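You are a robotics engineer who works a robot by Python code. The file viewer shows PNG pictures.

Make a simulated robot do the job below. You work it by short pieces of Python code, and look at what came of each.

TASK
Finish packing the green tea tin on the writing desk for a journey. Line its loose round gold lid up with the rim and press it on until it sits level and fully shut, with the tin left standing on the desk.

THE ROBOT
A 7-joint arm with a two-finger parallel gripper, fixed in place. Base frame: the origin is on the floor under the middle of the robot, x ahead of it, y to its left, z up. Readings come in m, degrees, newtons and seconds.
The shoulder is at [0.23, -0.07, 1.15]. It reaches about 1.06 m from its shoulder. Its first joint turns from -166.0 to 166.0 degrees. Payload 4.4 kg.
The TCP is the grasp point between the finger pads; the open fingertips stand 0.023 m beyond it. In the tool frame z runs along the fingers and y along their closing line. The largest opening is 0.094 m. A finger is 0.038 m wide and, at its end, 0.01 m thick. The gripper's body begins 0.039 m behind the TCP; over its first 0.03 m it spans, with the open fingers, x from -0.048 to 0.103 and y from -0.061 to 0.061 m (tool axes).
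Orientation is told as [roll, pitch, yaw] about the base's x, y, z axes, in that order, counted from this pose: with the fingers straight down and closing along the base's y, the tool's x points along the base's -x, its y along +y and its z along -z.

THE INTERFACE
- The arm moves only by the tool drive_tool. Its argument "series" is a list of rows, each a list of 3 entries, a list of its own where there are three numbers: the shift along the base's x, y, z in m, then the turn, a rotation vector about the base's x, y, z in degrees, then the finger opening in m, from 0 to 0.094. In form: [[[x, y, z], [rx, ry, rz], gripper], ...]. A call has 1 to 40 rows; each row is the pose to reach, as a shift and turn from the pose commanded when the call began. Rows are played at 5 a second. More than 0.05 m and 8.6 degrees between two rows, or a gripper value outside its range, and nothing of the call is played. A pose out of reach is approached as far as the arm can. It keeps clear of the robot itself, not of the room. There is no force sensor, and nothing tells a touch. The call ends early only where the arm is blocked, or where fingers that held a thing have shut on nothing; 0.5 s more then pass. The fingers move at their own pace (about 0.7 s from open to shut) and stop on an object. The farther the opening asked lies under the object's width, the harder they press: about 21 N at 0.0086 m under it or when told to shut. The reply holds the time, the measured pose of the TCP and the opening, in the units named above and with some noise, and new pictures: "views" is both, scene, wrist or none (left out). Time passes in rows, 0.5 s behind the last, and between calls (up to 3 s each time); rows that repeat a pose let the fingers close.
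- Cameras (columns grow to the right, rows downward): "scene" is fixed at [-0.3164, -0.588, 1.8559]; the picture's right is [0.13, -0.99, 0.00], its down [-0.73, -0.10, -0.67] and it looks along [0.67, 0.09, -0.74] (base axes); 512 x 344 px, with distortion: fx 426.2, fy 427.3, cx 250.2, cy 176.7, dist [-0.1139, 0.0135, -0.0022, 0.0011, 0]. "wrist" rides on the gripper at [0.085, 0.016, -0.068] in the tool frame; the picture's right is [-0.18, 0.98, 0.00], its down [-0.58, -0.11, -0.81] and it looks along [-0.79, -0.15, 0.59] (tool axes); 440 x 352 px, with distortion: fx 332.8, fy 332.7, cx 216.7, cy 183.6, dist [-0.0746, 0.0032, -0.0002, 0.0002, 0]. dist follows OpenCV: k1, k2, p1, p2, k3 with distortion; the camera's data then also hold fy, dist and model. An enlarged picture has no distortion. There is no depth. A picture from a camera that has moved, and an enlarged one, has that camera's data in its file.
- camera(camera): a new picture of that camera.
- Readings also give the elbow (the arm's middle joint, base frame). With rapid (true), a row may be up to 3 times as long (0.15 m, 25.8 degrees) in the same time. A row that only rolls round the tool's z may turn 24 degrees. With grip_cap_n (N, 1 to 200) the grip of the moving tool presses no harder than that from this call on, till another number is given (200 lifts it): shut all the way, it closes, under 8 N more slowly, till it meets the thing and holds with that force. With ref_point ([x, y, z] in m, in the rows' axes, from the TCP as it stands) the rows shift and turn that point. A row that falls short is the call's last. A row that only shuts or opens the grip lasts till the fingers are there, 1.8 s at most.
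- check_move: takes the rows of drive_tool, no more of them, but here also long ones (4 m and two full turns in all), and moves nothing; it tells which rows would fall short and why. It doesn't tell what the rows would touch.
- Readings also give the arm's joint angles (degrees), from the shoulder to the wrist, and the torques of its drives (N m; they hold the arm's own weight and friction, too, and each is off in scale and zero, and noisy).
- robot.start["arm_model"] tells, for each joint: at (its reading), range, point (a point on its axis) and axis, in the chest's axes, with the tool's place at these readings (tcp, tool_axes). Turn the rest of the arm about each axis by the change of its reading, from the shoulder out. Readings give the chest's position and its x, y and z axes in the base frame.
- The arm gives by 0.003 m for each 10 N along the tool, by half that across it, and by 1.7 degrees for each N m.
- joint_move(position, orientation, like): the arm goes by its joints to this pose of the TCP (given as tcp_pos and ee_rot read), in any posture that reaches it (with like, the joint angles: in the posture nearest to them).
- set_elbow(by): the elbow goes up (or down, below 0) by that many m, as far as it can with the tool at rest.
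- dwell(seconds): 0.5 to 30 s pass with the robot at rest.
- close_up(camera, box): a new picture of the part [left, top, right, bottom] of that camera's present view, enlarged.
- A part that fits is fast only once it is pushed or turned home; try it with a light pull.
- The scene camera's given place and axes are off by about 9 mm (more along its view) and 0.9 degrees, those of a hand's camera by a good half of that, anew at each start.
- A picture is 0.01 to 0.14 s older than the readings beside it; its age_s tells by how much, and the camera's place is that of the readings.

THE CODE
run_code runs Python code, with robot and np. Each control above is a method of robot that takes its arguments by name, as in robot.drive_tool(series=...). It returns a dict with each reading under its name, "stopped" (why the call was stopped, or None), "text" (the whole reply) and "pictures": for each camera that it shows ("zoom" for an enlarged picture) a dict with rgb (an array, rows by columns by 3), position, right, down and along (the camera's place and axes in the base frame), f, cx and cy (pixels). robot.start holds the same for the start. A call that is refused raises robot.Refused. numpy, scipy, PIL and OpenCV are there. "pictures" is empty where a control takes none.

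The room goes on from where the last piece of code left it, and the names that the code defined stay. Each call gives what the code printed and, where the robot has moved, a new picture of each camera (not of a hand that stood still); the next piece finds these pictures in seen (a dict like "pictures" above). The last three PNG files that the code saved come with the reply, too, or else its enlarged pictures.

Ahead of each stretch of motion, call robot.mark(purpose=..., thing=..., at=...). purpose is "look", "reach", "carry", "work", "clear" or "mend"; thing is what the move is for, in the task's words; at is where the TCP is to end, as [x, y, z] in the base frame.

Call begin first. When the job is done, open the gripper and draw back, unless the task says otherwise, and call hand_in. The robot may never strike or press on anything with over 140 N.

Request:
begin()

```text
The code runs in /workdir/runs/start0.
time: 0.0
tcp_pos: [0.5996, -0.2016, 1.0001]
ee_rot: [0.1, 0.1, -0.1]
width: 0.0942
joint angles: [19.7, 23.8, 0.2, 138.7, -0.3, 17.6, -19.2]
joint torques: [2.86, -26.64, -0.54, -3.2, -0.23, 0.09, -0.31]
elbow: [0.4414, -0.1455, 1.5598]
chest position: [0.2316, -0.0003, 1.1497]
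chest axes: [[1.0, 0.0, -0.0012], [0.0, 1.0, 0.0005], [0.0012, -0.0005, 1.0]]
at 0 s; pictures: scene, wrist
```

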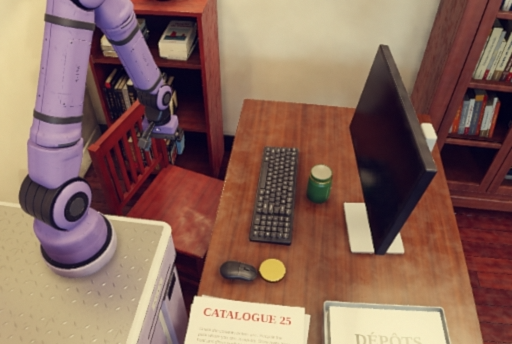

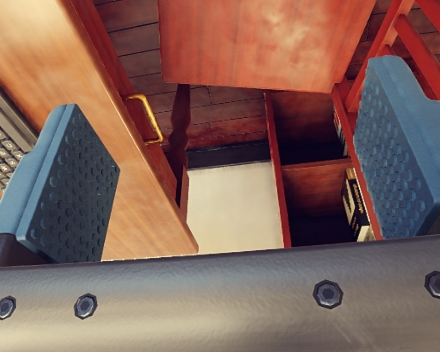

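```python
import pprint
s=robot.start
print({k:v for k,v in s.items() if k not in('pictures','text')})
for k,p in s['pictures'].items():
    print(k,{a:b for a,b in p.items() if a!='rgb'})
z1=robot.close_up(camera='scene',box=[285,150,355,215])
z2=robot.close_up(camera='scene',box=[235,240,305,300])
z3=robot.close_up(camera='scene',box=[190,110,440,320])
for z in (z1,z2,z3):
    p=z['pictures']['zoom'];print({a:b for a,b in p.items() if a!='rgb'},p['rgb'].shape)
```

```text
{'stopped': None, 'time': 0.0, 'tcp_pos': [0.5996, -0.2016, 1.0001], 'ee_rot': [0.1, 0.1, -0.1], 'width': 0.0942, 'joint angles': [19.7, 23.8, 0.2, 138.7, -0.3, 17.6, -19.2], 'joint torques': [2.86, -26.64, -0.54, -3.2, -0.23, 0.09, -0.31], 'elbow': [0.4414, -0.1455, 1.5598], 'chest position': [0.2316, -0.0003, 1.1497], 'chest axes': [[1.0, 0.0, -0.0012], [0.0, 1.0, 0.0005], [0.0012, -0.0005, 1.0]], 'arm_model': {'at': [19.67, 23.76, 0.24, 138.65, -0.31, 17.57, -19.15], 'range': [[-164.0, 164.0], [-84.0, 118.0], [-147.0, 147.0], [2.0, 147.0], [-164.0, 164.0], [-115.0, 115.0], [-172.0, 172.0]], 'point': [[-0.0012, -0.0695, -0.1594], [-0.0014, -0.0694, 0.0006], [0.0515, -0.0883, 0.1287], [0.2112, -0.1452, 0.4109], [0.2867, -0.1717, 0.2975], [0.3673, -0.1997, 0.0295], [0.3674, -0.1997, -0.0405]], 'axis': [[0.0012, -0.0005, -1.0], [0.3366, 0.9416, 0.0], [0.3783, -0.1352, 0.9158], [0.333, 0.9429, 0.0016], [0.2866, -0.0996, -0.9529], [0.3281, 0.9446, 0.0], [0.0016, -0.0005, -1.0]], 'slides': [False, False, False, False, False, False, False], 'tcp': [0.3676, -0.1998, -0.1475], 'tool_axes': [[-1.0, 0.0001, -0.0016], [0.0001, 1.0, -0.0005], [0.0016, -0.0005, -1.0]]}}
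scene {'position': array([-0.3164, -0.588 ,  1.8559]), 'right': array([ 0.1291, -0.9916,  0.    ]), 'down': array([-0.7342, -0.0956, -0.6722]), 'along': array([ 0.6666,  0.0868, -0.7404]), 'f': 426.2, 'cx': 250.2, 'cy': 176.7, 'fy': 427.3, 'dist': array([-0.1139,  0.0135, -0.0022,  0.0011,  0.    ]), 'model': 'radial', 'age_s': 0.112}
wrist {'position': array([ 0.5149, -0.1839,  1.0694]), 'right': array([1.848e-01, 9.828e-01, 6.000e-04]), 'down': array([ 0.5819, -0.1099,  0.8057]), 'along': array([ 0.792 , -0.1486, -0.5922]), 'f': 332.8, 'cx': 216.7, 'cy': 183.6, 'fy': 332.7, 'dist': array([-0.0746,  0.0032, -0.0002,  0.0002,  0.    ]), 'model': 'radial', 'age_s': 0.032}
{'position': array([-0.3164, -0.588 ,  1.8559]), 'right': array([ 0.1291, -0.9916,  0.    ]), 'down': array([-0.7342, -0.0956, -0.6722]), 'along': array([ 0.6666,  0.0868, -0.7404]), 'f': 2256.6, 'cx': -115.7, 'cy': 141.4, 'age_s': 0.112} (346, 512, 3)
{'position': array([-0.3164, -0.588 ,  1.8559]), 'right': array([ 0.1291, -0.9916,  0.    ]), 'down': array([-0.7342, -0.0956, -0.6722]), 'along': array([ 0.6666,  0.0868, -0.7404]), 'f': 2405.0, 'cx': 142.9, 'cy': -357.5, 'age_s': 0.112} (346, 512, 3)
{'position': array([-0.3164, -0.588 ,  1.8559]), 'right': array([ 0.1291, -0.9916,  0.    ]), 'down': array([-0.7342, -0.0956, -0.6722]), 'along': array([ 0.6666,  0.0868, -0.7404]), 'f': 679.8, 'cx': 147.7, 'cy': 108.2, 'age_s': 0.112} (346, 512, 3)
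at 0 s; pictures: 002_zoom.png, 003_zoom.png, 004_zoom.png
```

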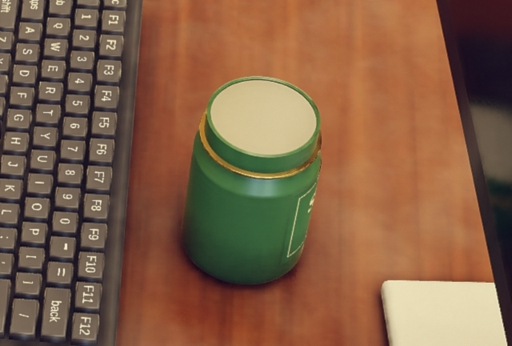

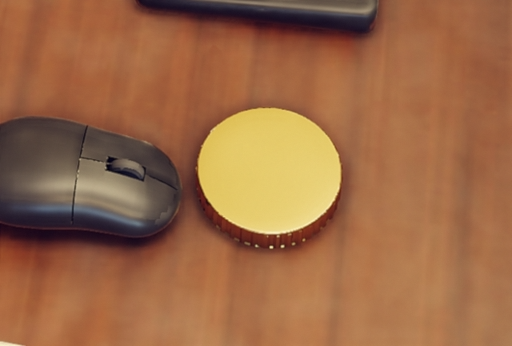

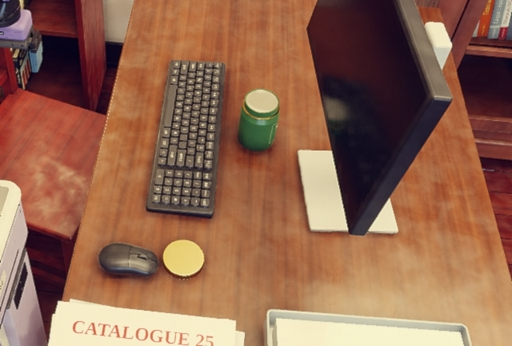

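```python
import cv2
from PIL import Image
def ray(p,u,v):
    if 'dist' in p:
        K=np.array([[p['f'],0,p['cx']],[0,p.get('fy',p['f']),p['cy']],[0,0,1]])
        x,y=cv2.undistortPoints(np.array([[[u,v]]],float),K,np.array(p['dist']))[0,0]
    else:
        x=(u-p['cx'])/p['f'];y=(v-p['cy'])/p.get('fy',p['f'])
    d=p['along']+x*p['right']+y*p['down']
    return p['position'],d/np.linalg.norm(d)
def onz(p,u,v,z):
    o,d=ray(p,u,v);return o+d*(z-o[2])/d[2]
def proj(p,P):
    P=np.atleast_2d(P)-p['position']
    c=np.stack([P@p['right'],P@p['down'],P@p['along']],1)
    K=np.array([[p['f'],0,p['cx']],[0,p.get('fy',p['f']),p['cy']],[0,0,1]])
    return cv2.projectPoints(c.astype(float),np.zeros(3),np.zeros(3),K,np.array(p.get('dist',np.zeros(5)),float))[0][:,0]
S0=s['pictures']['scene'];W0=s['pictures']['wrist']
Z1=z1['pictures']['zoom'];Z2=z2['pictures']['zoom']
np.set_printoptions(precision=4,suppress=True)
for z in (0.70,0.75,0.8):
    print(z,'lid',onz(Z2,269,171,z+.015),np.linalg.norm(onz(Z2,198,171,z+.015)-onz(Z2,341,171,z+.015)),'tin',onz(Z1,245,240,z),'top',onz(Z1,263,116,z+.1),np.linalg.norm(onz(Z1,206,116,z+.1)-onz(Z1,320,116,z+.1)))
    print('desk corners',onz(S0,245,99,z),onz(S0,200,290,z),'kb',onz(S0,265,147,z),onz(S0,249,241,z),onz(S0,292,245,z), 'W corner',onz(W0,199,252,z),onz(W0,50,0,z))
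Image.fromarray(S0['rgb']).resize((1536,1032),Image.LANCZOS).save('s.png')
Image.fromarray(W0['rgb']).resize((1320,1056),Image.LANCZOS).save('w.png')
```

```text
0.7 lid [ 0.3414 -0.5703  0.715 ] 0.07638095707364972 tin [ 0.6674 -0.7019  0.7   ] top [ 0.6872 -0.7012  0.8   ] 0.07278702407364197
desk corners [ 1.1782 -0.3702  0.7   ] [ 0.2538 -0.3628  0.7   ] kb [ 0.8869 -0.4897  0.7   ] [ 0.4461 -0.4848  0.7   ] [ 0.4484 -0.6237  0.7   ] W corner [ 1.2972 -0.3779  0.7   ] [ 0.6404 -0.3936  0.7   ]
0.75 lid [ 0.3125 -0.571   0.765 ] 0.07303355778038775 tin [ 0.6248 -0.697   0.75  ] top [ 0.6397 -0.6958  0.85  ] 0.06934034237681255
desk corners [ 1.1135 -0.3797  0.75  ] [ 0.2291 -0.3726  0.75  ] kb [ 0.8349 -0.4939  0.75  ] [ 0.4131 -0.4892  0.75  ] [ 0.4154 -0.6222  0.75  ] W corner [ 1.1913 -0.3516  0.75  ] [ 0.6234 -0.3652  0.75  ]
0.8 lid [ 0.2837 -0.5718  0.815 ] 0.06968615848712599 tin [ 0.5823 -0.6921  0.8   ] top [ 0.5921 -0.6904  0.9   ] 0.0658936606799832
desk corners [ 1.0489 -0.3891  0.8   ] [ 0.2044 -0.3823  0.8   ] kb [ 0.7828 -0.4982  0.8   ] [ 0.3801 -0.4937  0.8   ] [ 0.3823 -0.6206  0.8   ] W corner [ 1.0854 -0.3254  0.8   ] [ 0.6064 -0.3368  0.8   ]
at 0 s; pictures: s.png, w.png
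```

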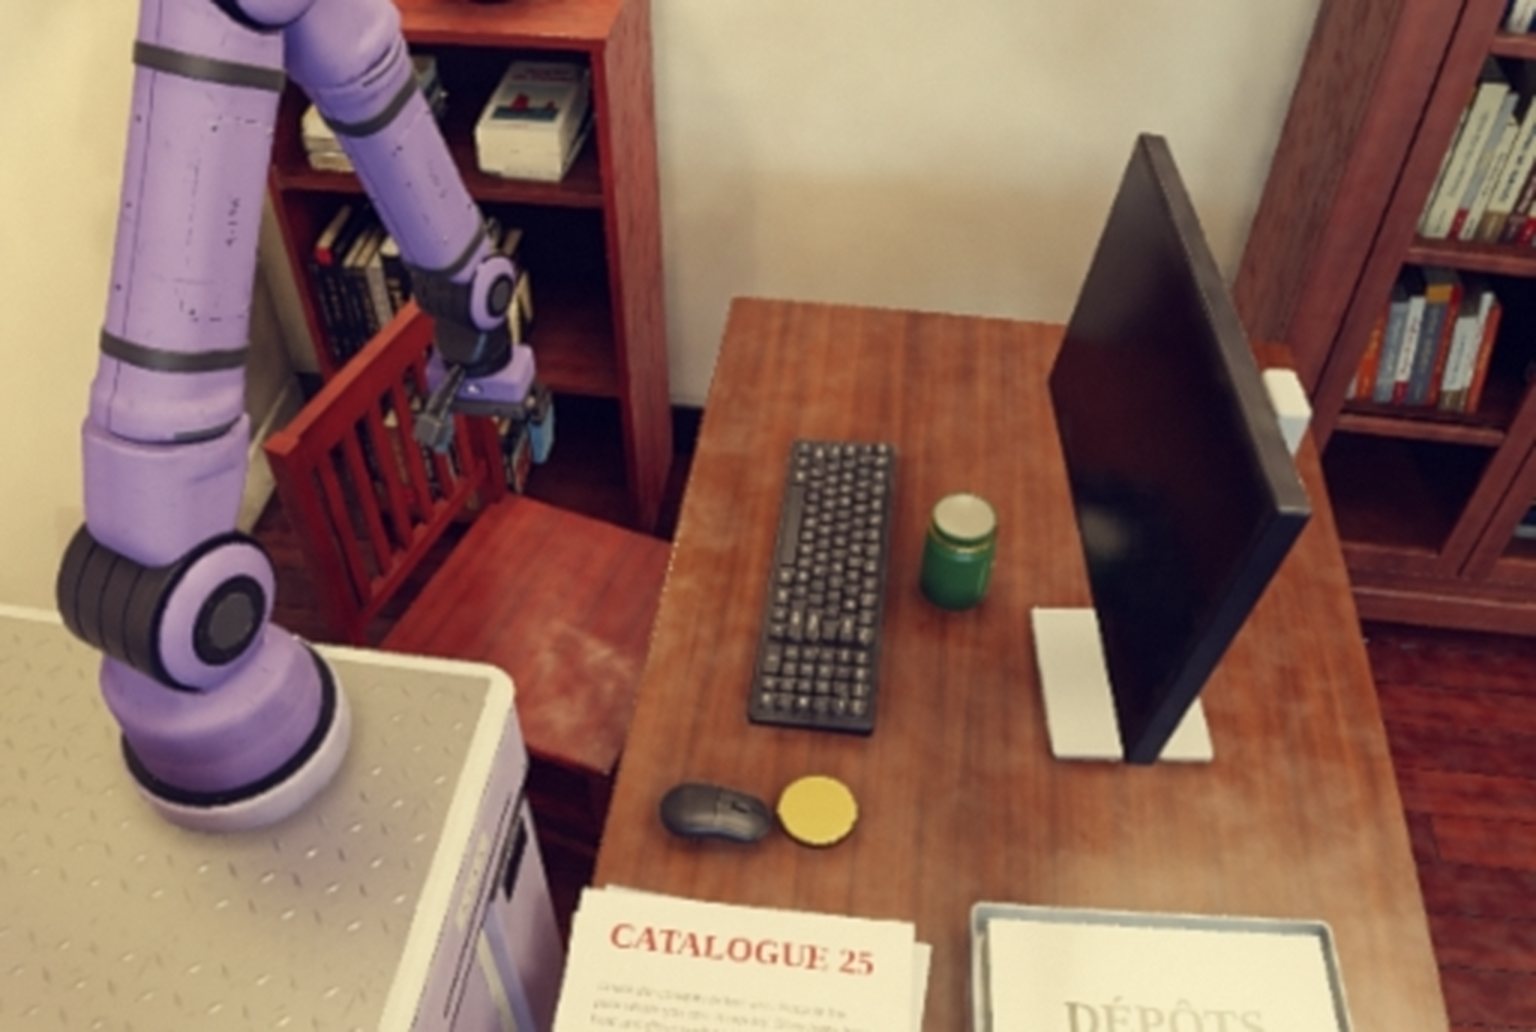

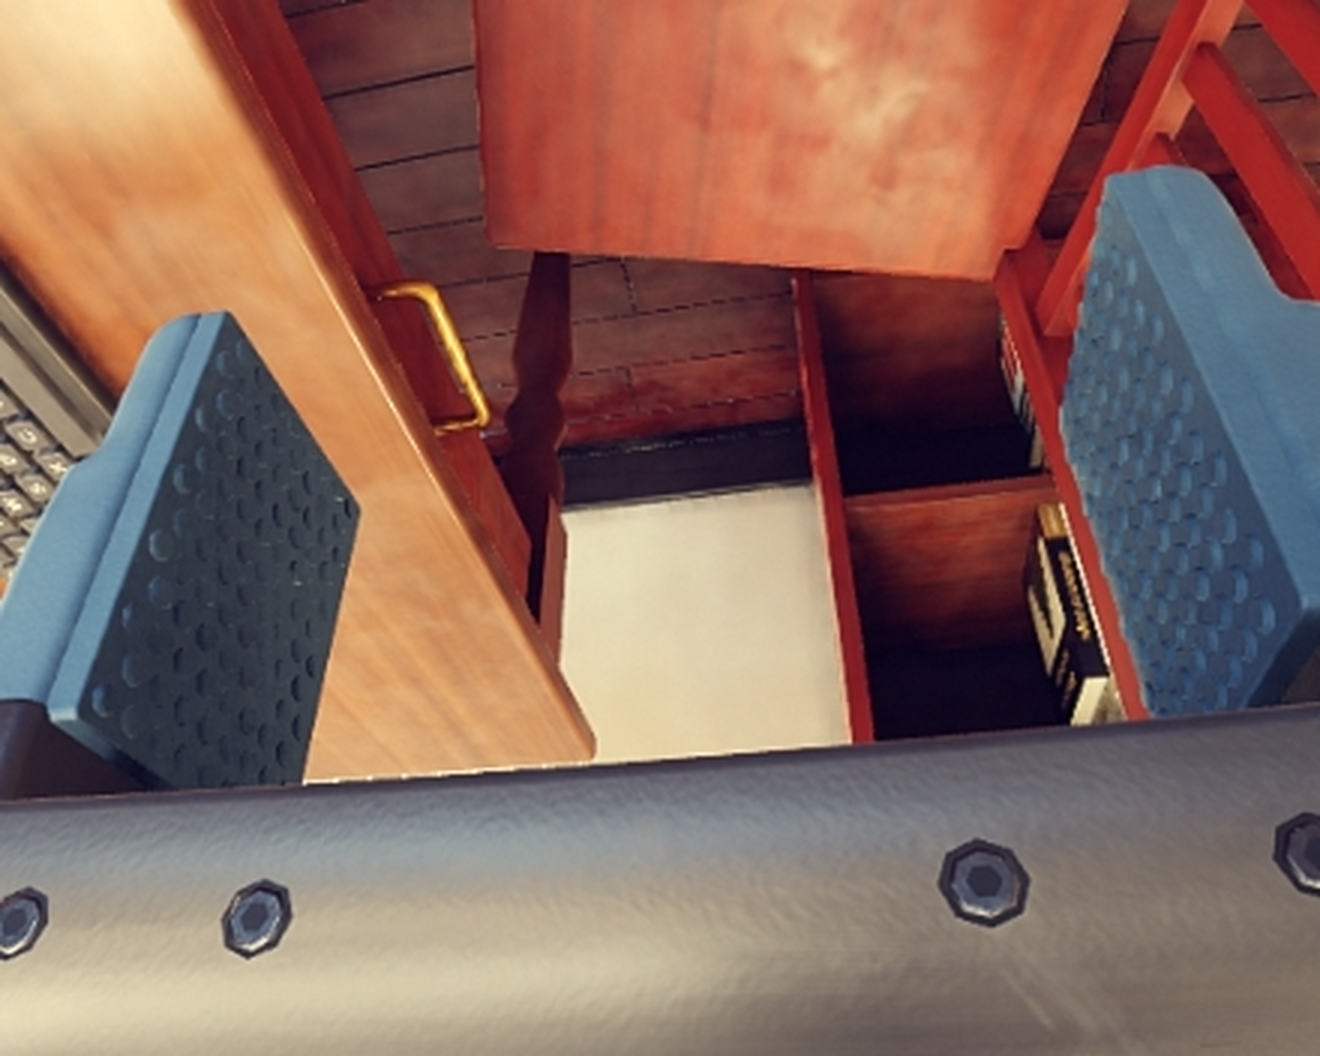

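```python
from scipy.spatial.transform import Rotation as Rot
R0=np.diag([-1.,1,-1])
def Rtool(rpy): return Rot.from_euler('xyz',rpy,degrees=True).as_matrix()@R0
Rs=Rtool(s['ee_rot'])
camT=Rs.T@(W0['position']-np.array(s['tcp_pos']))
camR=Rs.T@np.stack([W0['right'],W0['down'],W0['along']],1)
print(camT,camR)
def wcam(pos,rpy):
    R=Rtool(rpy);C=R@camR
    d=dict(W0);d.update(position=np.array(pos)+R@camT,right=C[:,0],down=C[:,1],along=C[:,2]);return d
for pos,yaw in (([0.48,-0.42,1.0],-48),([0.5,-0.44,0.99],-50),([0.36,-0.50,0.90],-85),([0.32,-0.55,0.83],-90),([0.32,-0.57,0.82],-90)):
    print(pos,yaw,proj(wcam(pos,[0,0,yaw]),[[0.64,-0.697,0.85],[0.64,-0.697,0.74],[0.317,-0.571,0.755],[0.317,-0.535,0.74]]).round().tolist())
r=robot.camera(camera='wrist');print({k:v for k,v in r.items() if k!='pictures'})
print(robot.check_move(series=[[[-0.11,-0.23,0],[0,0,-50],0.094],[[-0.283,-0.37,-0.23],[0,0,-90],0.094],[[-0.283,-0.37,-0.1],[0,0,-90],0.094],[[0.04,-0.497,-0.13],[0,0,-90],0.094]])['text'])
# monitor
for y in (-0.83,-0.86,-0.89):
  out=[]
  for uv in ((375,254),(427,172),(381,45),(350,128)):
    o,d=ray(S0,*uv);out.append((o+d*(y-o[1])/d[1]).round(3).tolist())
  print(out)
print(onz(S0,344,203,.75),onz(S0,351,252,.75),onz(S0,404,253,.75))
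```

```text
[ 0.0849  0.0177 -0.0691] [[-0.1831 -0.5807 -0.7933]
 [ 0.9831 -0.1075 -0.1482]
 [ 0.0008 -0.8069  0.5906]]
[0.48, -0.42, 1.0] -48 [[210.0, 230.0], [211.0, 167.0], [-17.0, -5.0], [-7.0, -47.0]]
[0.5, -0.44, 0.99] -50 [[212.0, 226.0], [213.0, 161.0], [-39.0, -21.0], [-30.0, -67.0]]
[0.36, -0.5, 0.9] -85 [[543.0, 244.0], [490.0, 152.0], [168.0, 84.0], [160.0, 31.0]]
[0.32, -0.55, 0.83] -90 [[716.0, 275.0], [632.0, 151.0], [215.0, 83.0], [201.0, 1.0]]
[0.32, -0.57, 0.82] -90 [[744.0, 276.0], [657.0, 144.0], [207.0, 61.0], [189.0, -36.0]]
{'stopped': None, 'text': 'taken', 'taken': ''}
every row is in reach
[[0.297, -0.83, 0.927], [0.216, -0.83, 1.32], [0.857, -0.83, 1.194], [1.074, -0.83, 0.675]]
[[0.373, -0.86, 0.812], [0.282, -0.86, 1.254], [1.002, -0.86, 1.112], [1.247, -0.86, 0.529]]
[[0.449, -0.89, 0.697], [0.348, -0.89, 1.188], [1.147, -0.89, 1.029], [1.419, -0.89, 0.382]]
[ 0.6022 -0.7839  0.75  ] [ 0.412  -0.8028  0.75  ] [ 0.4271 -0.9662  0.75  ]
at 0 s; pictures: scene, wrist
```

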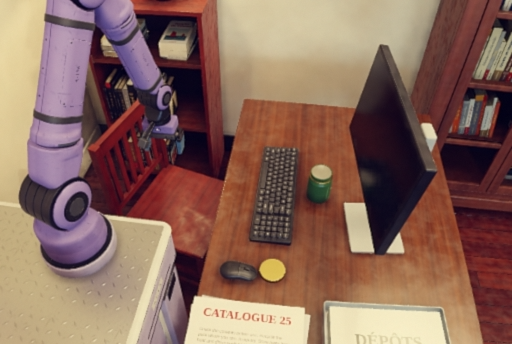

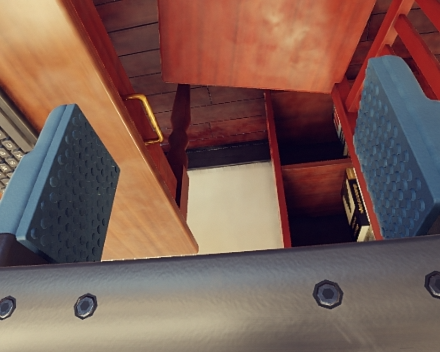

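```python
cmd={'p':np.array([0.6,-0.2,1.0]),'R':Rot.identity(),'g':0.094}
log=[]
def rows_to(wps,g=None,v=0.04,w=7.0,nmin=2,hold=0):
    # wps: list of (pos, rpy); smooth path through them
    P=[cmd['p']]+[np.array(a,float) for a,b in wps]
    V=[np.zeros(3)]+[(Rot.from_euler('xyz',b,degrees=True)*cmd['R'].inv()).as_rotvec(degrees=True) for a,b in wps]
    X=np.hstack([np.array(P)-cmd['p'],np.array(V)])
    L=np.r_[0,np.cumsum([max(np.linalg.norm(d[:3])/v,np.linalg.norm(d[3:])/w,1e-3) for d in np.diff(X,axis=0)])]
    from scipy.interpolate import PchipInterpolator
    f=PchipInterpolator(L,X)
    n=max(nmin,int(np.ceil(L[-1]*1.3)))
    t=np.arange(1,n+1)/n;t=0.5*t+0.5*(3*t**2-2*t**3)
    g=cmd['g'] if g is None else g
    rows=[[x[:3].tolist(),x[3:].tolist(),g] for x in f(t*L[-1])]
    return rows+[rows[-1]]*hold,g
def go(wps,g=None,v=0.04,w=7.0,nmin=2,hold=0,**kw):
    rows,g=rows_to(wps,g,v,w,nmin,hold)
    r=robot.drive_tool(series=rows,**kw)
    cmd.update(p=np.array(wps[-1][0],float),R=Rot.from_euler('xyz',wps[-1][1],degrees=True),g=g)
    log.append((dict(cmd),r));print(r['text']);return r
robot.mark(purpose='reach',thing='gold lid',at=[0.317,-0.571,0.77])
r=go([([0.49,-0.43,0.99],[0,0,-50])],views='both')
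WA=r['pictures']['wrist'];SA=r['pictures']['scene']
ZA=robot.close_up(camera='wrist',box=[140,130,290,260])['pictures']['zoom']
```

```text
time: 2.5
tcp_pos: [0.4877, -0.4297, 0.9898]
ee_rot: [-0.1, 0.1, -50.1]
width: 0.0942
joint angles: [46.4, 28.6, -9.2, 131.2, 12.2, 21.0, -15.9]
joint torques: [2.6, -30.63, -1.75, -3.64, -0.41, 0.13, -0.33]
elbow: [0.4028, -0.2617, 1.5417]
joints allow a turn about the tool's z of: [240.0, -230.0]
chest position: [0.2315, -0.0007, 1.1497]
chest axes: [[1.0, 0.0, -0.0011], [0.0, 1.0, 0.0009], [0.0011, -0.0009, 1.0]]
at 2 s; pictures: scene, wrist, 009_zoom.png
```

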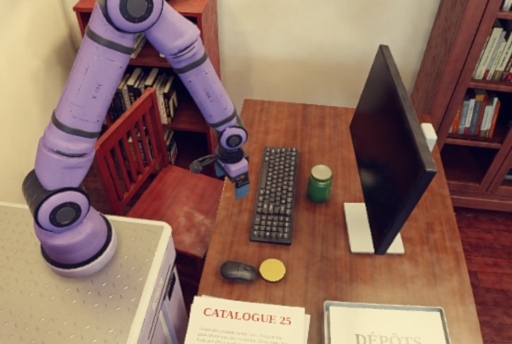

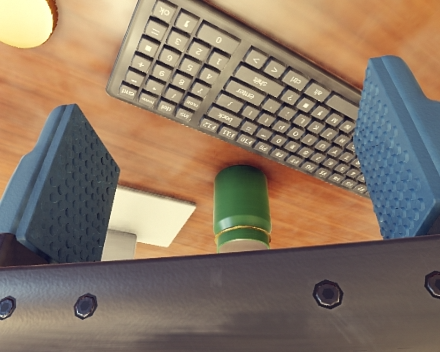

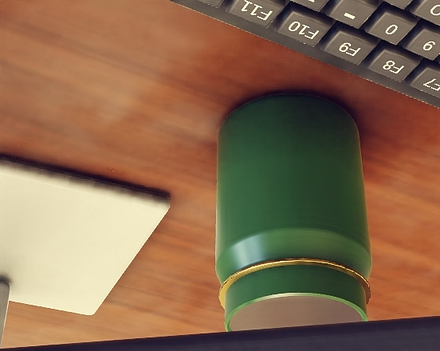

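```python
def cu(cam,box): return robot.close_up(camera=cam,box=box)['pictures']['zoom']
def tri(obs):
    A=np.zeros((3,3));b=np.zeros(3);rs=[]
    for p,u,v in obs:
        o,d=ray(p,u,v);M=np.eye(3)-np.outer(d,d);A+=M;b+=M@o;rs.append((o,M))
    X=np.linalg.solve(A,b);return X,[round(np.linalg.norm(M@(X-o)),4) for o,M in rs]
print(tri([(S0,344.3,203),(WA,196.5,205)]))
print(tri([(S0,291,243),(WA,107,91)]))
print(tri([(S0,272.5,269),(WA,12,12)]))
ZA_tin=cu('wrist',[185,160,300,255])
ZA_rim=cu('wrist',[205,200,280,260])
ZA_kb1=cu('wrist',[95,0,255,130])
ZA_kb2=cu('wrist',[220,60,380,200])
ZA_lid=cu('wrist',[0,0,80,64])
ZS_kb1=cu('scene',[235,190,315,248])
ZS_kb2=cu('scene',[240,142,320,200])
ZS_tin=cu('scene',[285,160,355,208])
ZS_base=cu('scene',[325,195,415,260])
ZS_gripA=cu('scene',[180,140,270,205])
def save(p,n,k=2): 
    a=p['rgb'] if isinstance(p,dict) else p
    Image.fromarray(a).resize((a.shape[1]*k,a.shape[0]*k),Image.BICUBIC).save(n)
save(np.hstack([ZA_kb1['rgb'],ZA_kb2['rgb']]),'a.png')
save(np.hstack([ZS_kb1['rgb'],ZS_kb2['rgb']]),'b.png')
save(np.hstack([ZA_tin['rgb'],ZA_lid['rgb']]),'c.png')
```

```text
(array([ 0.6379, -0.7914,  0.7369]), [np.float64(0.0191), np.float64(0.0191)])
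(array([ 0.4446, -0.6261,  0.7367]), [np.float64(0.0131), np.float64(0.0131)])
(array([ 0.3385, -0.5771,  0.738 ]), [np.float64(0.0091), np.float64(0.0091)])
at 2 s; pictures: a.png, c.png
```

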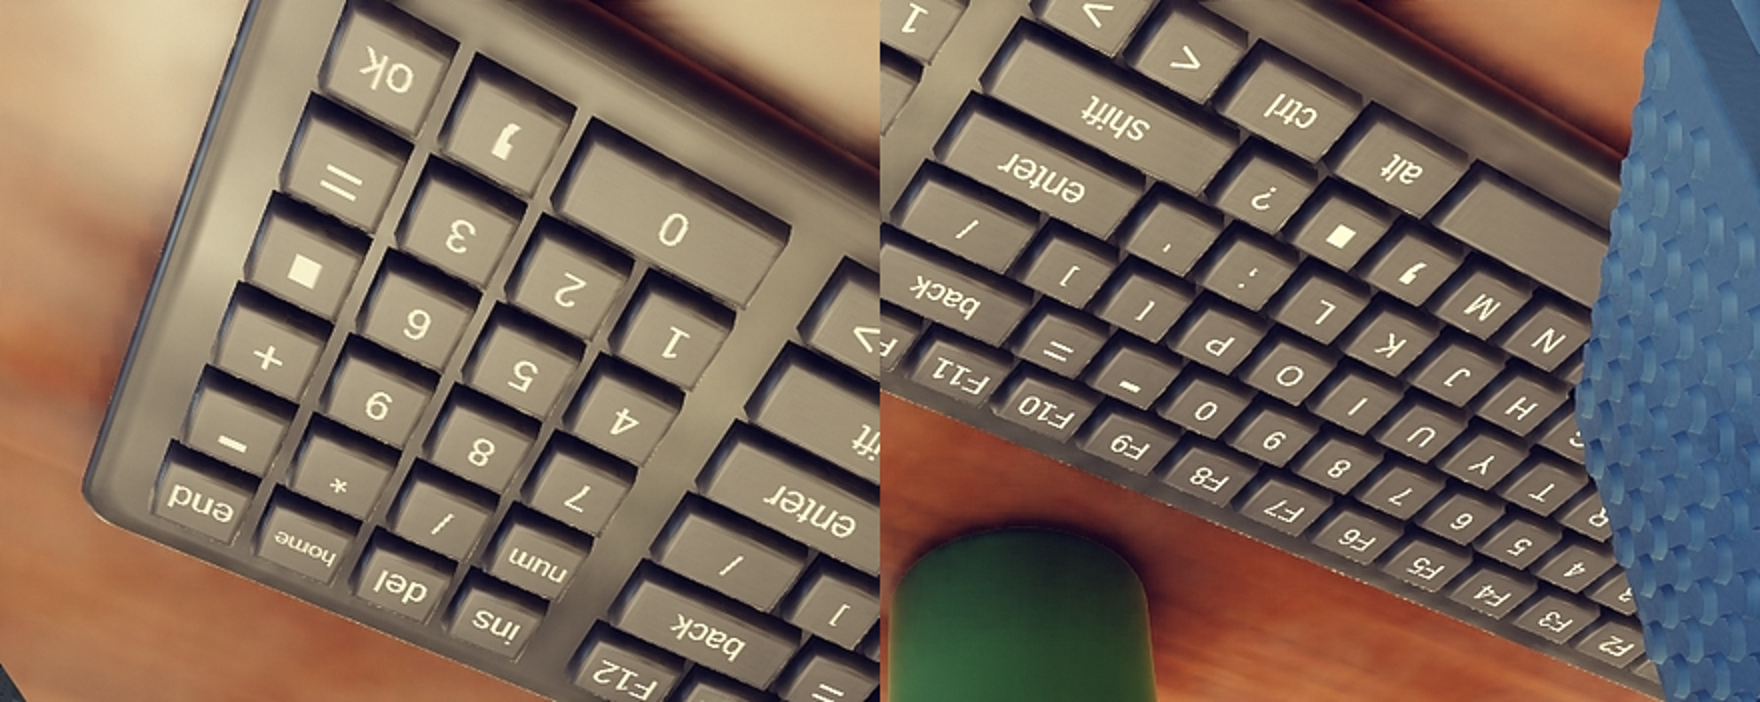

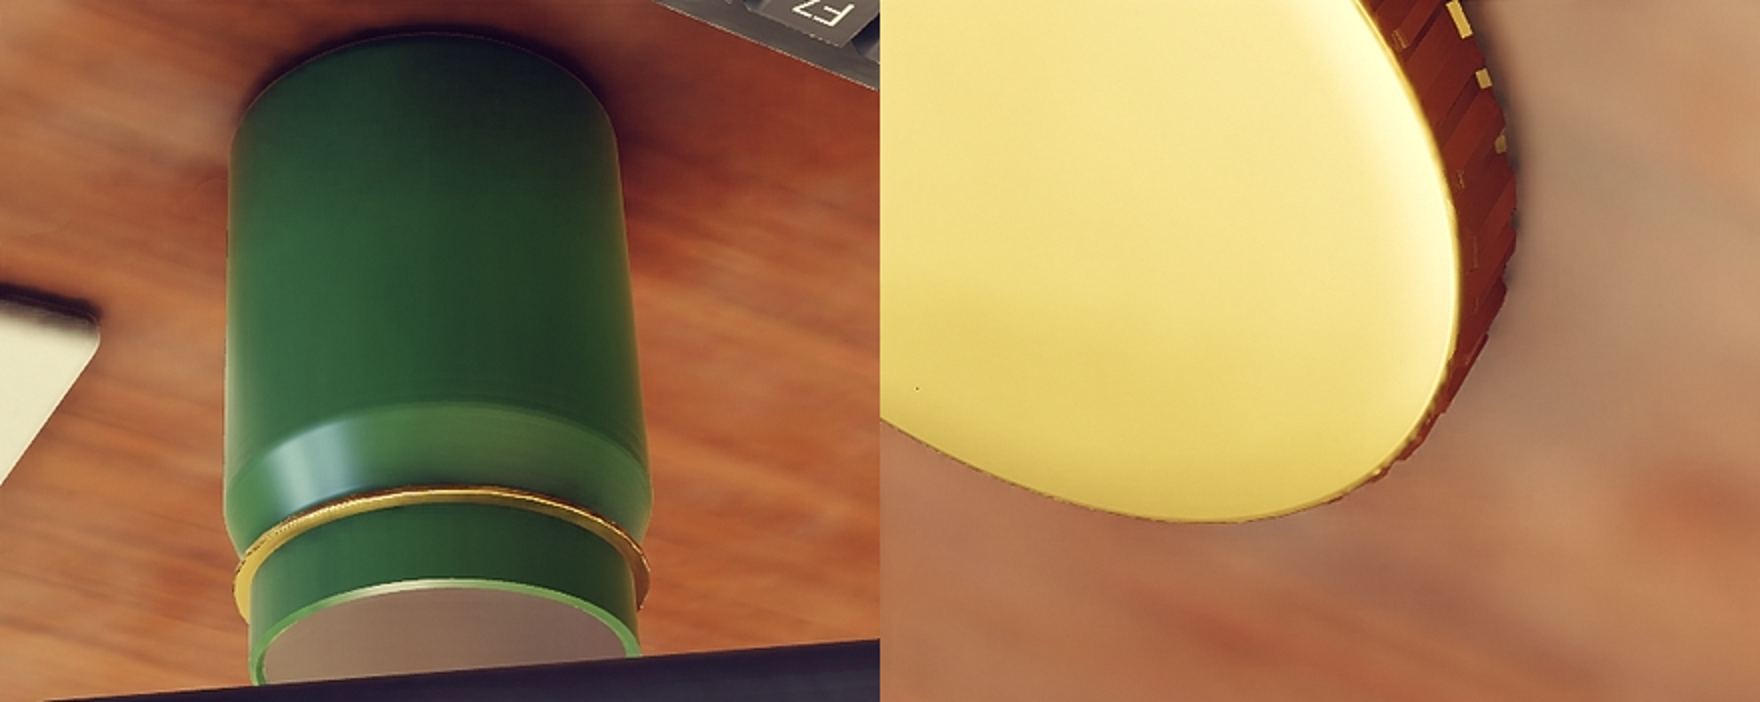

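View /workdir/runs/start0/b.png

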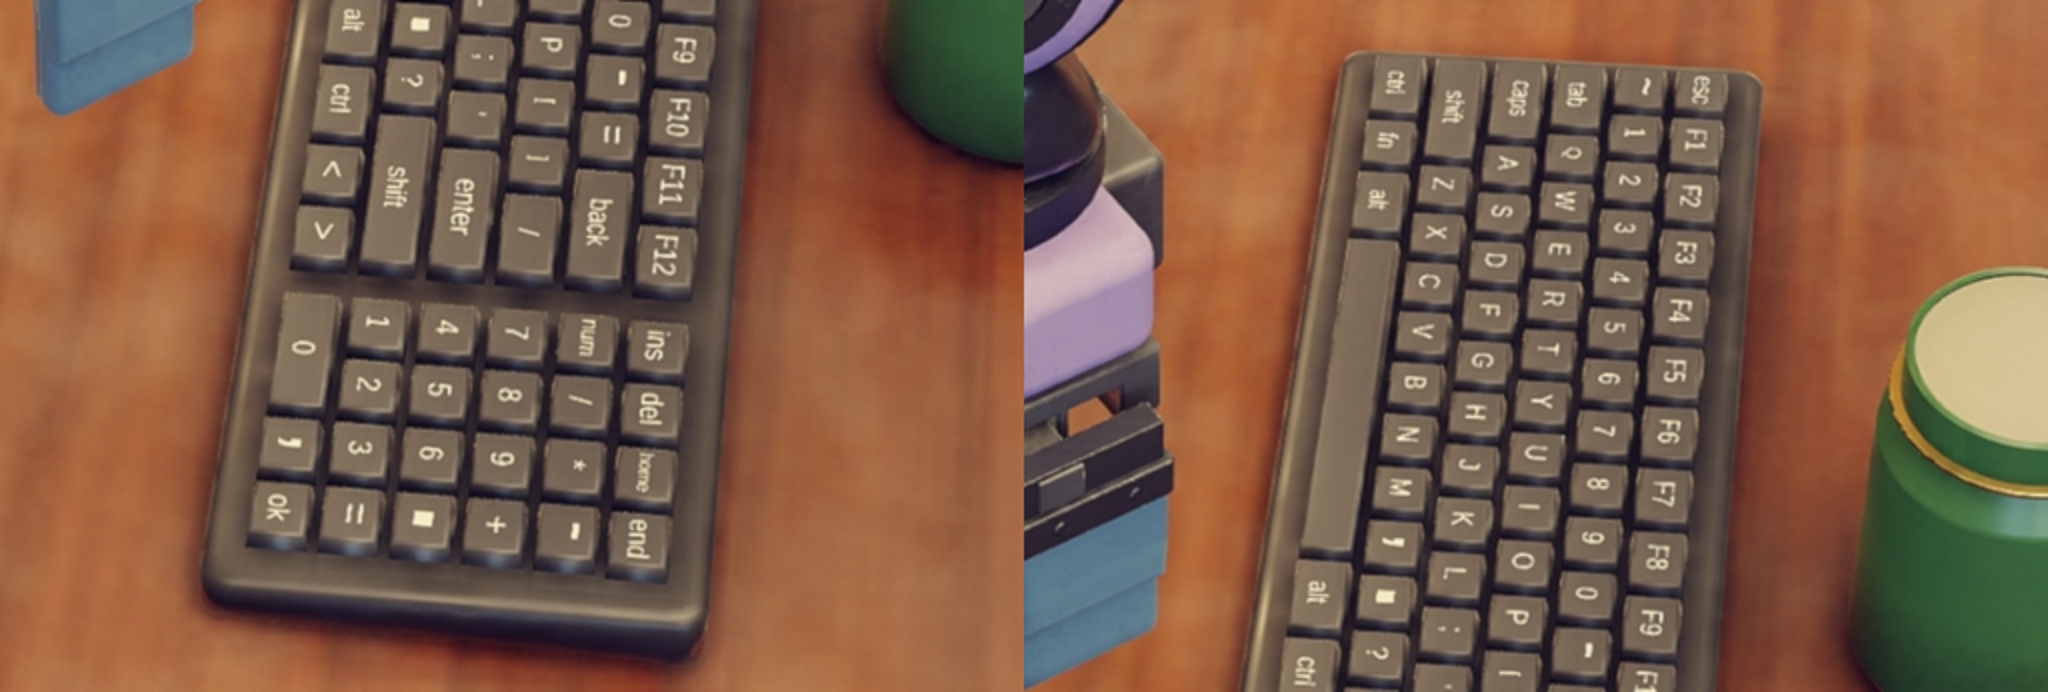

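```python
ZS_gripA=cu('scene',[195,150,275,205])
rA=log[-1][1]
def tool2base(r,pts): return np.array(r['tcp_pos'])+np.atleast_2d(pts)@Rtool(r['ee_rot']).T
tips=np.array([[sx*0.019,sy*0.047,0.023] for sx in(-1,1) for sy in(-1,1)]+[[0,0,0],[0.085,0.016,-0.068]])
def draw(p,pts,k=2,col=(255,0,0),img=None,rad=2):
    a=cv2.resize(p['rgb'],None,fx=k,fy=k,interpolation=cv2.INTER_CUBIC) if img is None else img
    for u,v in proj(p,pts):
        if abs(u)<5000 and abs(v)<5000: cv2.circle(a,(int(round(((u+.5)*k-.5)*16)),int(round(((v+.5)*k-.5)*16))),int(rad*16),col,-1,cv2.LINE_AA,4)
    return a
save(draw(ZS_gripA,tool2base(rA,tips),3),'a.png',1)
save(draw(WA,tool2base(rA,tips[:5]),3),'c.png',1)
print({a:b for a,b in WA.items() if a!='rgb'});print({a:b for a,b in ZA_kb1.items() if a!='rgb'});print({a:b for a,b in ZA_kb2.items() if a!='rgb'})
```

```text
{'position': array([ 0.4457, -0.3552,  1.0595]), 'right': array([ 0.8711,  0.491 , -0.0012]), 'down': array([ 0.2922, -0.5164,  0.8049]), 'along': array([ 0.3947, -0.7016, -0.5934]), 'f': 332.8, 'cx': 216.7, 'cy': 183.6, 'fy': 332.7, 'dist': array([-0.0746,  0.0032, -0.0002,  0.0002,  0.    ]), 'model': 'radial', 'age_s': 0.026}
{'position': array([ 0.4457, -0.3552,  1.0595]), 'right': array([ 0.8711,  0.491 , -0.0012]), 'down': array([ 0.2922, -0.5164,  0.8049]), 'along': array([ 0.3947, -0.7016, -0.5934]), 'f': 856.2, 'cx': 331.5, 'cy': 489.0, 'age_s': 0.026}
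{'position': array([ 0.4457, -0.3552,  1.0595]), 'right': array([ 0.8711,  0.491 , -0.0012]), 'down': array([ 0.2922, -0.5164,  0.8049]), 'along': array([ 0.3947, -0.7016, -0.5934]), 'f': 810.1, 'cx': 11.3, 'cy': 309.9, 'age_s': 0.026}
at 2 s; pictures: a.png, c.png
```

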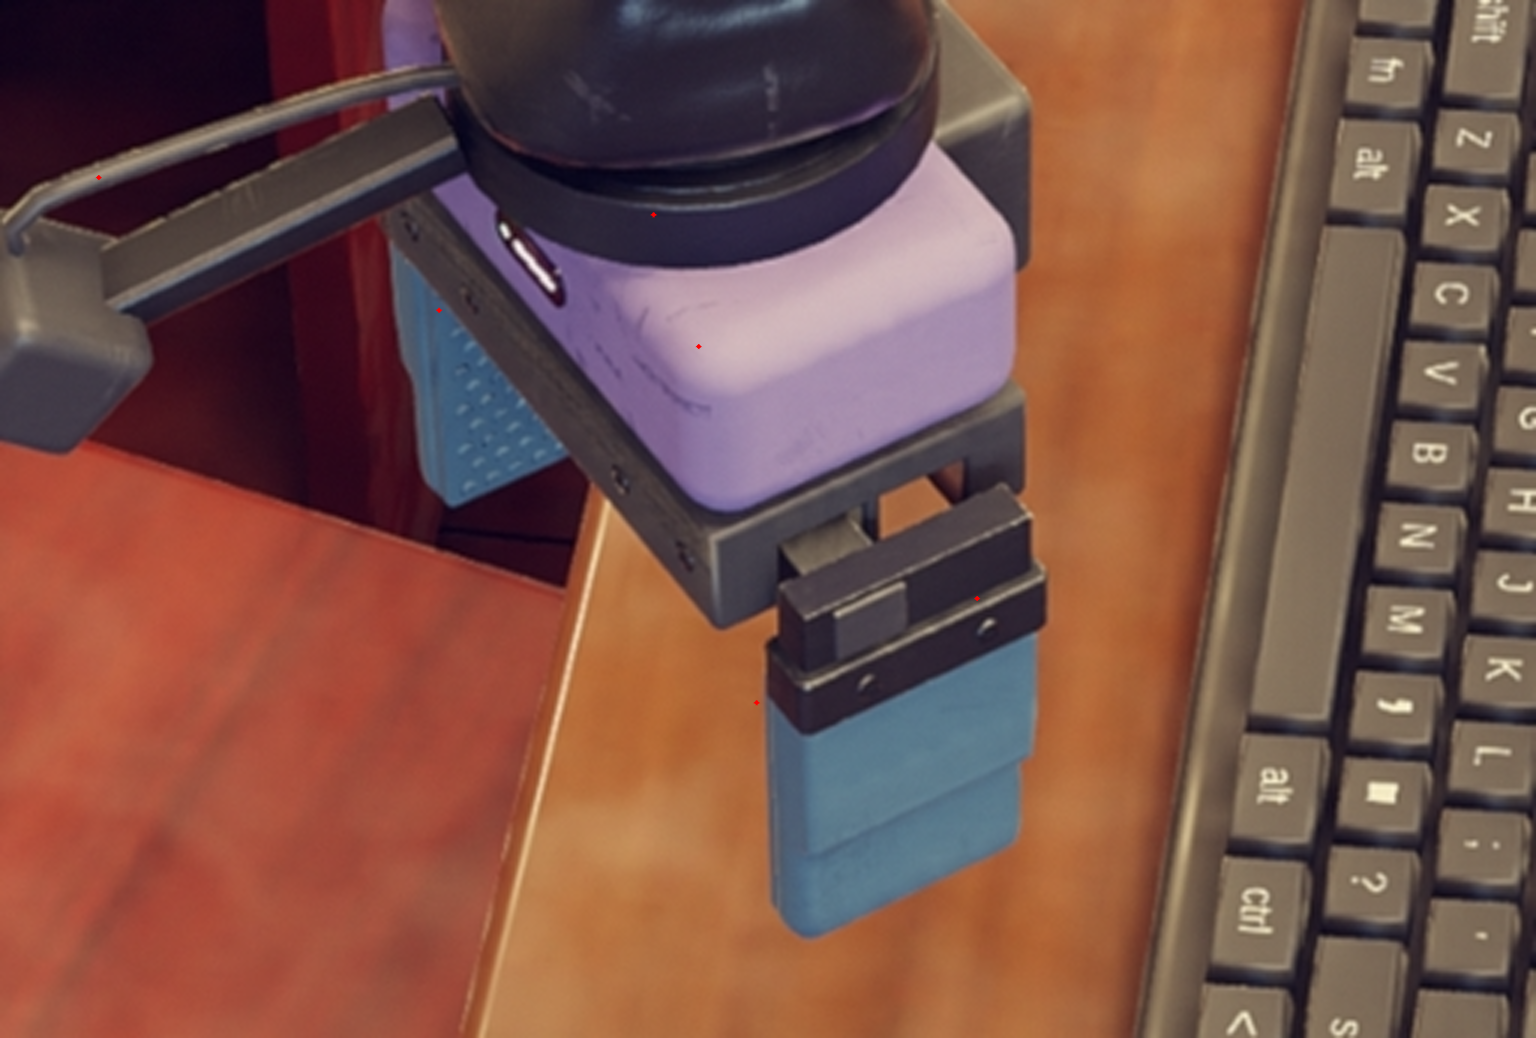

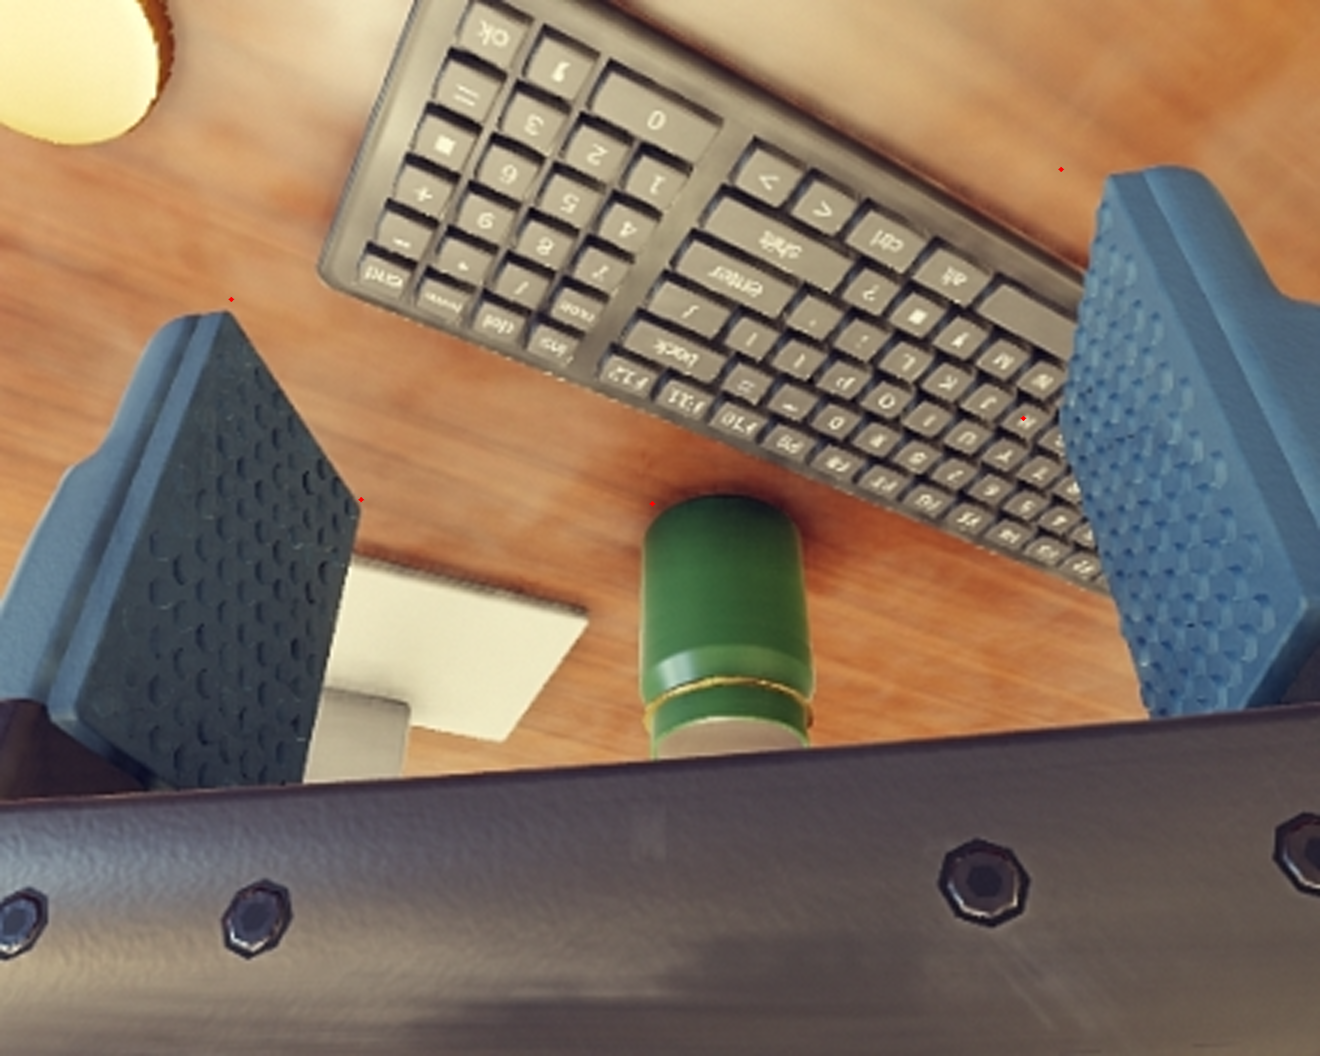

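```python
from scipy.optimize import least_squares
def k2(x,y,k=2,ox=0): return ((x-ox+.5)/k-.5,(y+.5)/k-.5)
feat={}
def add(n,kind,p,uv,sg=1.0): feat.setdefault(n,[]).append((kind,p,uv,sg))
for n,a,b in [('nsq',(305,271),(424,519)),('neq',(341,182),(355,514)),('nplus',(267,358),(496,524)),('nmin',(232,444),(574,531)),('nstar',(339,486),(579,465)),('n0',(674,229),(303,347)),('n8',(481,452),(509,394)),('nsl',(442,524),(581,400)),('ncom',(505,141),(289,441)),('sl',(731,566),(528,232)),('n5',(522,375),(439,389))]:
    add(n,'w',ZA_kb1,k2(*a));add(n,'s',ZS_kb1,k2(*b))
for n,a,b in [('sq',(1341,236),(420,24)),('min',(1129,385),(622,78)),('eq',(1058,349),(612,134)),('0',(1206,411),(620,21))]:
    add(n,'w',ZA_kb2,k2(*a,ox=880));add(n,'s',ZS_kb1,k2(*b))
for n,a,b in [('O',(1289,375),(1523,561)),('I',(1357,406),(1529,507)),('8',(1338,468),(1598,484)),('H',(1521,408),(1475,412)),('N',(1548,340),(1408,435)),('5',(1519,545),(1614,328)),('F3',(1553,621),(1685,253)),('F2',(1615,645),(1691,197))]:
    add(n,'w',ZA_kb2,k2(*a,ox=880));add(n,'s',ZS_kb2,k2(*b,ox=1024))
add('mb','s',S0,(344.0,202.5),.6);add('mb','w',WA,(196,204.5),.8)
add('dc','s',S0,k2(734,297,3),1);add('dc','w',W0,k2(590,760,3),2.5)
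def corr(p,e):
    C=np.stack([p['right'],p['down'],p['along']],1);U,_,Vt=np.linalg.svd(C);C=U@Vt
    C2=C@Rot.from_rotvec(e[3:6]).as_matrix()
    q=dict(p);q.update(position=p['position']+C@e[:3],right=C2[:,0],down=C2[:,1],along=C2[:,2]);return q
# tool points: (kind,pic,reading,(sx,sy,outer),uv,sigma)
tobs=[('s',ZS_gripA,rA,(1,1,0),k2(452,507,3),2),('s',ZS_gripA,rA,(1,-1,1),k2(806,942,3),2.5),('s',ZS_gripA,rA,(-1,-1,1),k2(1020,840,3),2.5),('s',ZS_gripA,rA,(1,-1,0),k2(773,905,3),2.5),
 ('w',WA,rA,(1,-1,0),k2(229,311,3),2),('w',WA,rA,(-1,-1,0),k2(360,510,3),2),('w',WA,rA,(1,1,0),k2(1108,176,3),2),('w',WA,rA,(-1,1,0),k2(1060,425,3),3)]
names=list(feat)
def unpack(x): return x[:6],x[6:12],x[12:16],x[16:].reshape(-1,3)
def res(x):
    es,ew,gp,X=unpack(x);E={'s':es,'w':ew};o=[]
    for n,P in zip(names,X):
        for kind,p,uv,sg in feat[n]: o+=list((proj(corr(p,E[kind]),P)[0]-uv)/sg)
    for kind,p,r,(sx,sy,ou),uv,sg in tobs:
        P=tool2base(r,[sx*gp[0],sy*(gp[1]+ou*gp[2]),gp[3]]);o+=list((proj(corr(p,E[kind]),P)[0]-uv)/sg)
    o+=list(es/[.007,.007,.012,.014,.014,.014])+list(ew/[.004,.004,.006,.008,.008,.008])+list((gp-[.019,.047,.01,.023])/[.001,.0015,.002,.001])
    return np.array(o)
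x0=np.r_[np.zeros(12),[.019,.047,.01,.023],np.concatenate([tri([(p,*uv) for k,p,uv,sg in feat[n]])[0] for n in names])]
sol=least_squares(res,x0,x_scale=0.01);es,ew,gp,X=unpack(sol.x)
cov=np.linalg.inv(sol.jac.T@sol.jac);sd=np.sqrt(np.diag(cov))
print(sol.cost,es[:3],np.degrees(es[3:]),ew[:3],np.degrees(ew[3:]),gp);print(sd[:19])
for n,P in zip(names,X):print(n,P)
print(sol.fun[-32:].round(1))
print('tin rim near (W) / center', onz(corr(Z2,es),269,171,.755))
```

```text
5.302112574364836 [-0.     -0.0011 -0.0011] [ 1.381  -0.0786 -0.0168] [-0.0015 -0.0018  0.0047] [ 0.1132 -0.2899 -0.1681] [0.0185 0.0477 0.009  0.0229]
[0.0055 0.0053 0.0111 0.0044 0.0046 0.0058 0.0008 0.0011 0.0018 0.0055
 0.0054 0.0044 0.0004 0.0007 0.0012 0.001  0.0014 0.0016 0.0027]
nsq [ 0.4716 -0.5386  0.7733]
neq [ 0.4714 -0.5204  0.7726]
nplus [ 0.4712 -0.5576  0.775 ]
nmin [ 0.4713 -0.5782  0.7759]
nstar [ 0.4929 -0.5777  0.7755]
n0 [ 0.5252 -0.5002  0.7719]
n8 [ 0.5143 -0.5571  0.7748]
nsl [ 0.5145 -0.5764  0.7753]
ncom [ 0.4928 -0.5002  0.7726]
sl [ 0.5712 -0.5573  0.7746]
n5 [ 0.5141 -0.5382  0.774 ]
sq [ 0.6456 -0.5196  0.772 ]
min [ 0.6302 -0.5787  0.7748]
eq [ 0.6088 -0.5774  0.7747]
0 [ 0.6518 -0.5765  0.7749]
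O [ 0.6624 -0.5576  0.7736]
I [ 0.6839 -0.5576  0.7736]
8 [ 0.6945 -0.5767  0.7745]
H [ 0.7203 -0.5386  0.7729]
N [ 0.71   -0.5198  0.7713]
5 [ 0.7592 -0.5768  0.774 ]
F3 [ 0.7923 -0.5959  0.7755]
F2 [ 0.8184 -0.5961  0.7744]
mb [ 0.6418 -0.7809  0.756 ]
dc [ 1.195  -0.3628  0.7464]
[-0.1 -0.1 -0.2  0.3  0.   0.2 -0.  -0.   0.1 -0.1  0.2  0.1 -0.1  0.1
 -0.   0.3 -0.  -0.2 -0.1  1.7 -0.1 -0.  -0.4 -0.5  0.8  0.2 -0.6 -0.4
 -0.5  0.4 -0.5 -0.1]
tin rim near (W) / center [ 0.3548 -0.5655  0.755 ]
at 2 s; pictures: none, as the robot has not moved
```

```python
from scipy.ndimage import map_coordinates, gaussian_filter1d
def circ(c,a): return np.stack([c[0]+c[3]*np.cos(a),c[1]+c[3]*np.sin(a),np.full(len(a),c[2])],1)
def circ_res(c,p,pts):
    a=np.linspace(0,2*np.pi,721);q=proj(p,circ(c,a));pts=np.array(pts,float)
    i=np.argmin(((pts[:,None]-q[None,:-1])**2).sum(2),1)
    t=q[i+1]-q[i];t/=np.linalg.norm(t,axis=1)[:,None];d=pts-q[i]
    return d[:,0]*t[:,1]-d[:,1]*t[:,0]
def fitc(c0,obs):
    so=least_squares(lambda c:np.concatenate([circ_res(c,p,pts) for p,pts in obs]),c0,x_scale=.001,loss='soft_l1',diff_step=1e-5)
    return so.x,np.sqrt(np.mean(so.fun**2))
def edges(p,c,angs,w=4,sign=0,chan=lambda a:a.mean(2),thr=3):
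    im=chan(p['rgb'].astype(float));q=proj(p,circ(c,angs));q2=proj(p,circ(c,angs+1e-3));ce=proj(p,c[:3])[0];out=[]
    for a,b in zip(q,q2):
        t=(b-a)/np.linalg.norm(b-a);n=np.array([t[1],-t[0]]);n*=np.sign(n@(a-ce))
        if not(w<a[0]<im.shape[1]-w-1 and w<a[1]<im.shape[0]-w-1):continue
        ss=np.arange(-w,w+.01,.1);v=np.mean([map_coordinates(im,[a[1]+k*t[1]+ss*n[1],a[0]+k*t[0]+ss*n[0]],order=1,mode='nearest') for k in(-1,0,1)],0)
        g=gaussian_filter1d(v,5,order=1)*10;g=np.abs(g) if sign==0 else g*sign
        j=np.argmax(g)
        if g[j]>thr and 2<j<len(ss)-3: out.append(a+ss[j]*n)
    return np.array(out)
A=np.radians(np.arange(0,360,4.))
lidS=[(198,171),(341,171),(269,108),(269,234),(219,125),(320,215)]
lidW=[k2(x,y,ox=880) for x,y in [(1358,0),(1425,130),(1457,280),(1432,410),(1340,494),(1200,521),(1050,495),(900,428)]]
cl,e=fitc([.35,-.566,.765,.036],[(corr(Z2,es),lidS),(corr(ZA_lid,ew),lidW)]);print(cl,e)
lidS=edges(corr(Z2,es),cl,A,5,-1,lambda a:a[...,1]);lidW=edges(corr(ZA_lid,ew),cl,A,5,-1,lambda a:a[...,1])
cl,e=fitc(cl,[(corr(Z2,es),lidS),(corr(ZA_lid,ew),lidW)]);print('lid',cl,e)
rimS=[(206,112),(320,122),(258,76),(268,157)]
rimW=[k2(x,y) for x,y in [(251,665),(275,627),(350,590),(450,578),(550,593),(620,627),(640,652)]]
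ct,e=fitc([.68,-.69,.86,.034],[(corr(Z1,es),rimS),(corr(ZA_tin,ew),rimW)]);print('rim',ct,e)
save(draw(corr(ZS_tin,es),circ(ct,A[::2]),3,rad=1.2),'a.png',1)
save(draw(corr(ZA_rim,ew),circ(ct,A[::2]),3,rad=1.2),'b.png',1)
save(draw(corr(Z2,es),circ(cl,A[::2]),3,rad=1.2),'c.png',1)
```

```text
[ 0.3493 -0.566   0.7661  0.037 ] 0.7408096374237719
lid [ 0.3491 -0.5656  0.7663  0.0373] 0.552748637126521
rim [ 0.6706 -0.6914  0.8679  0.0344] 0.8295499576314894
at 2 s; pictures: a.png, b.png, c.png
```

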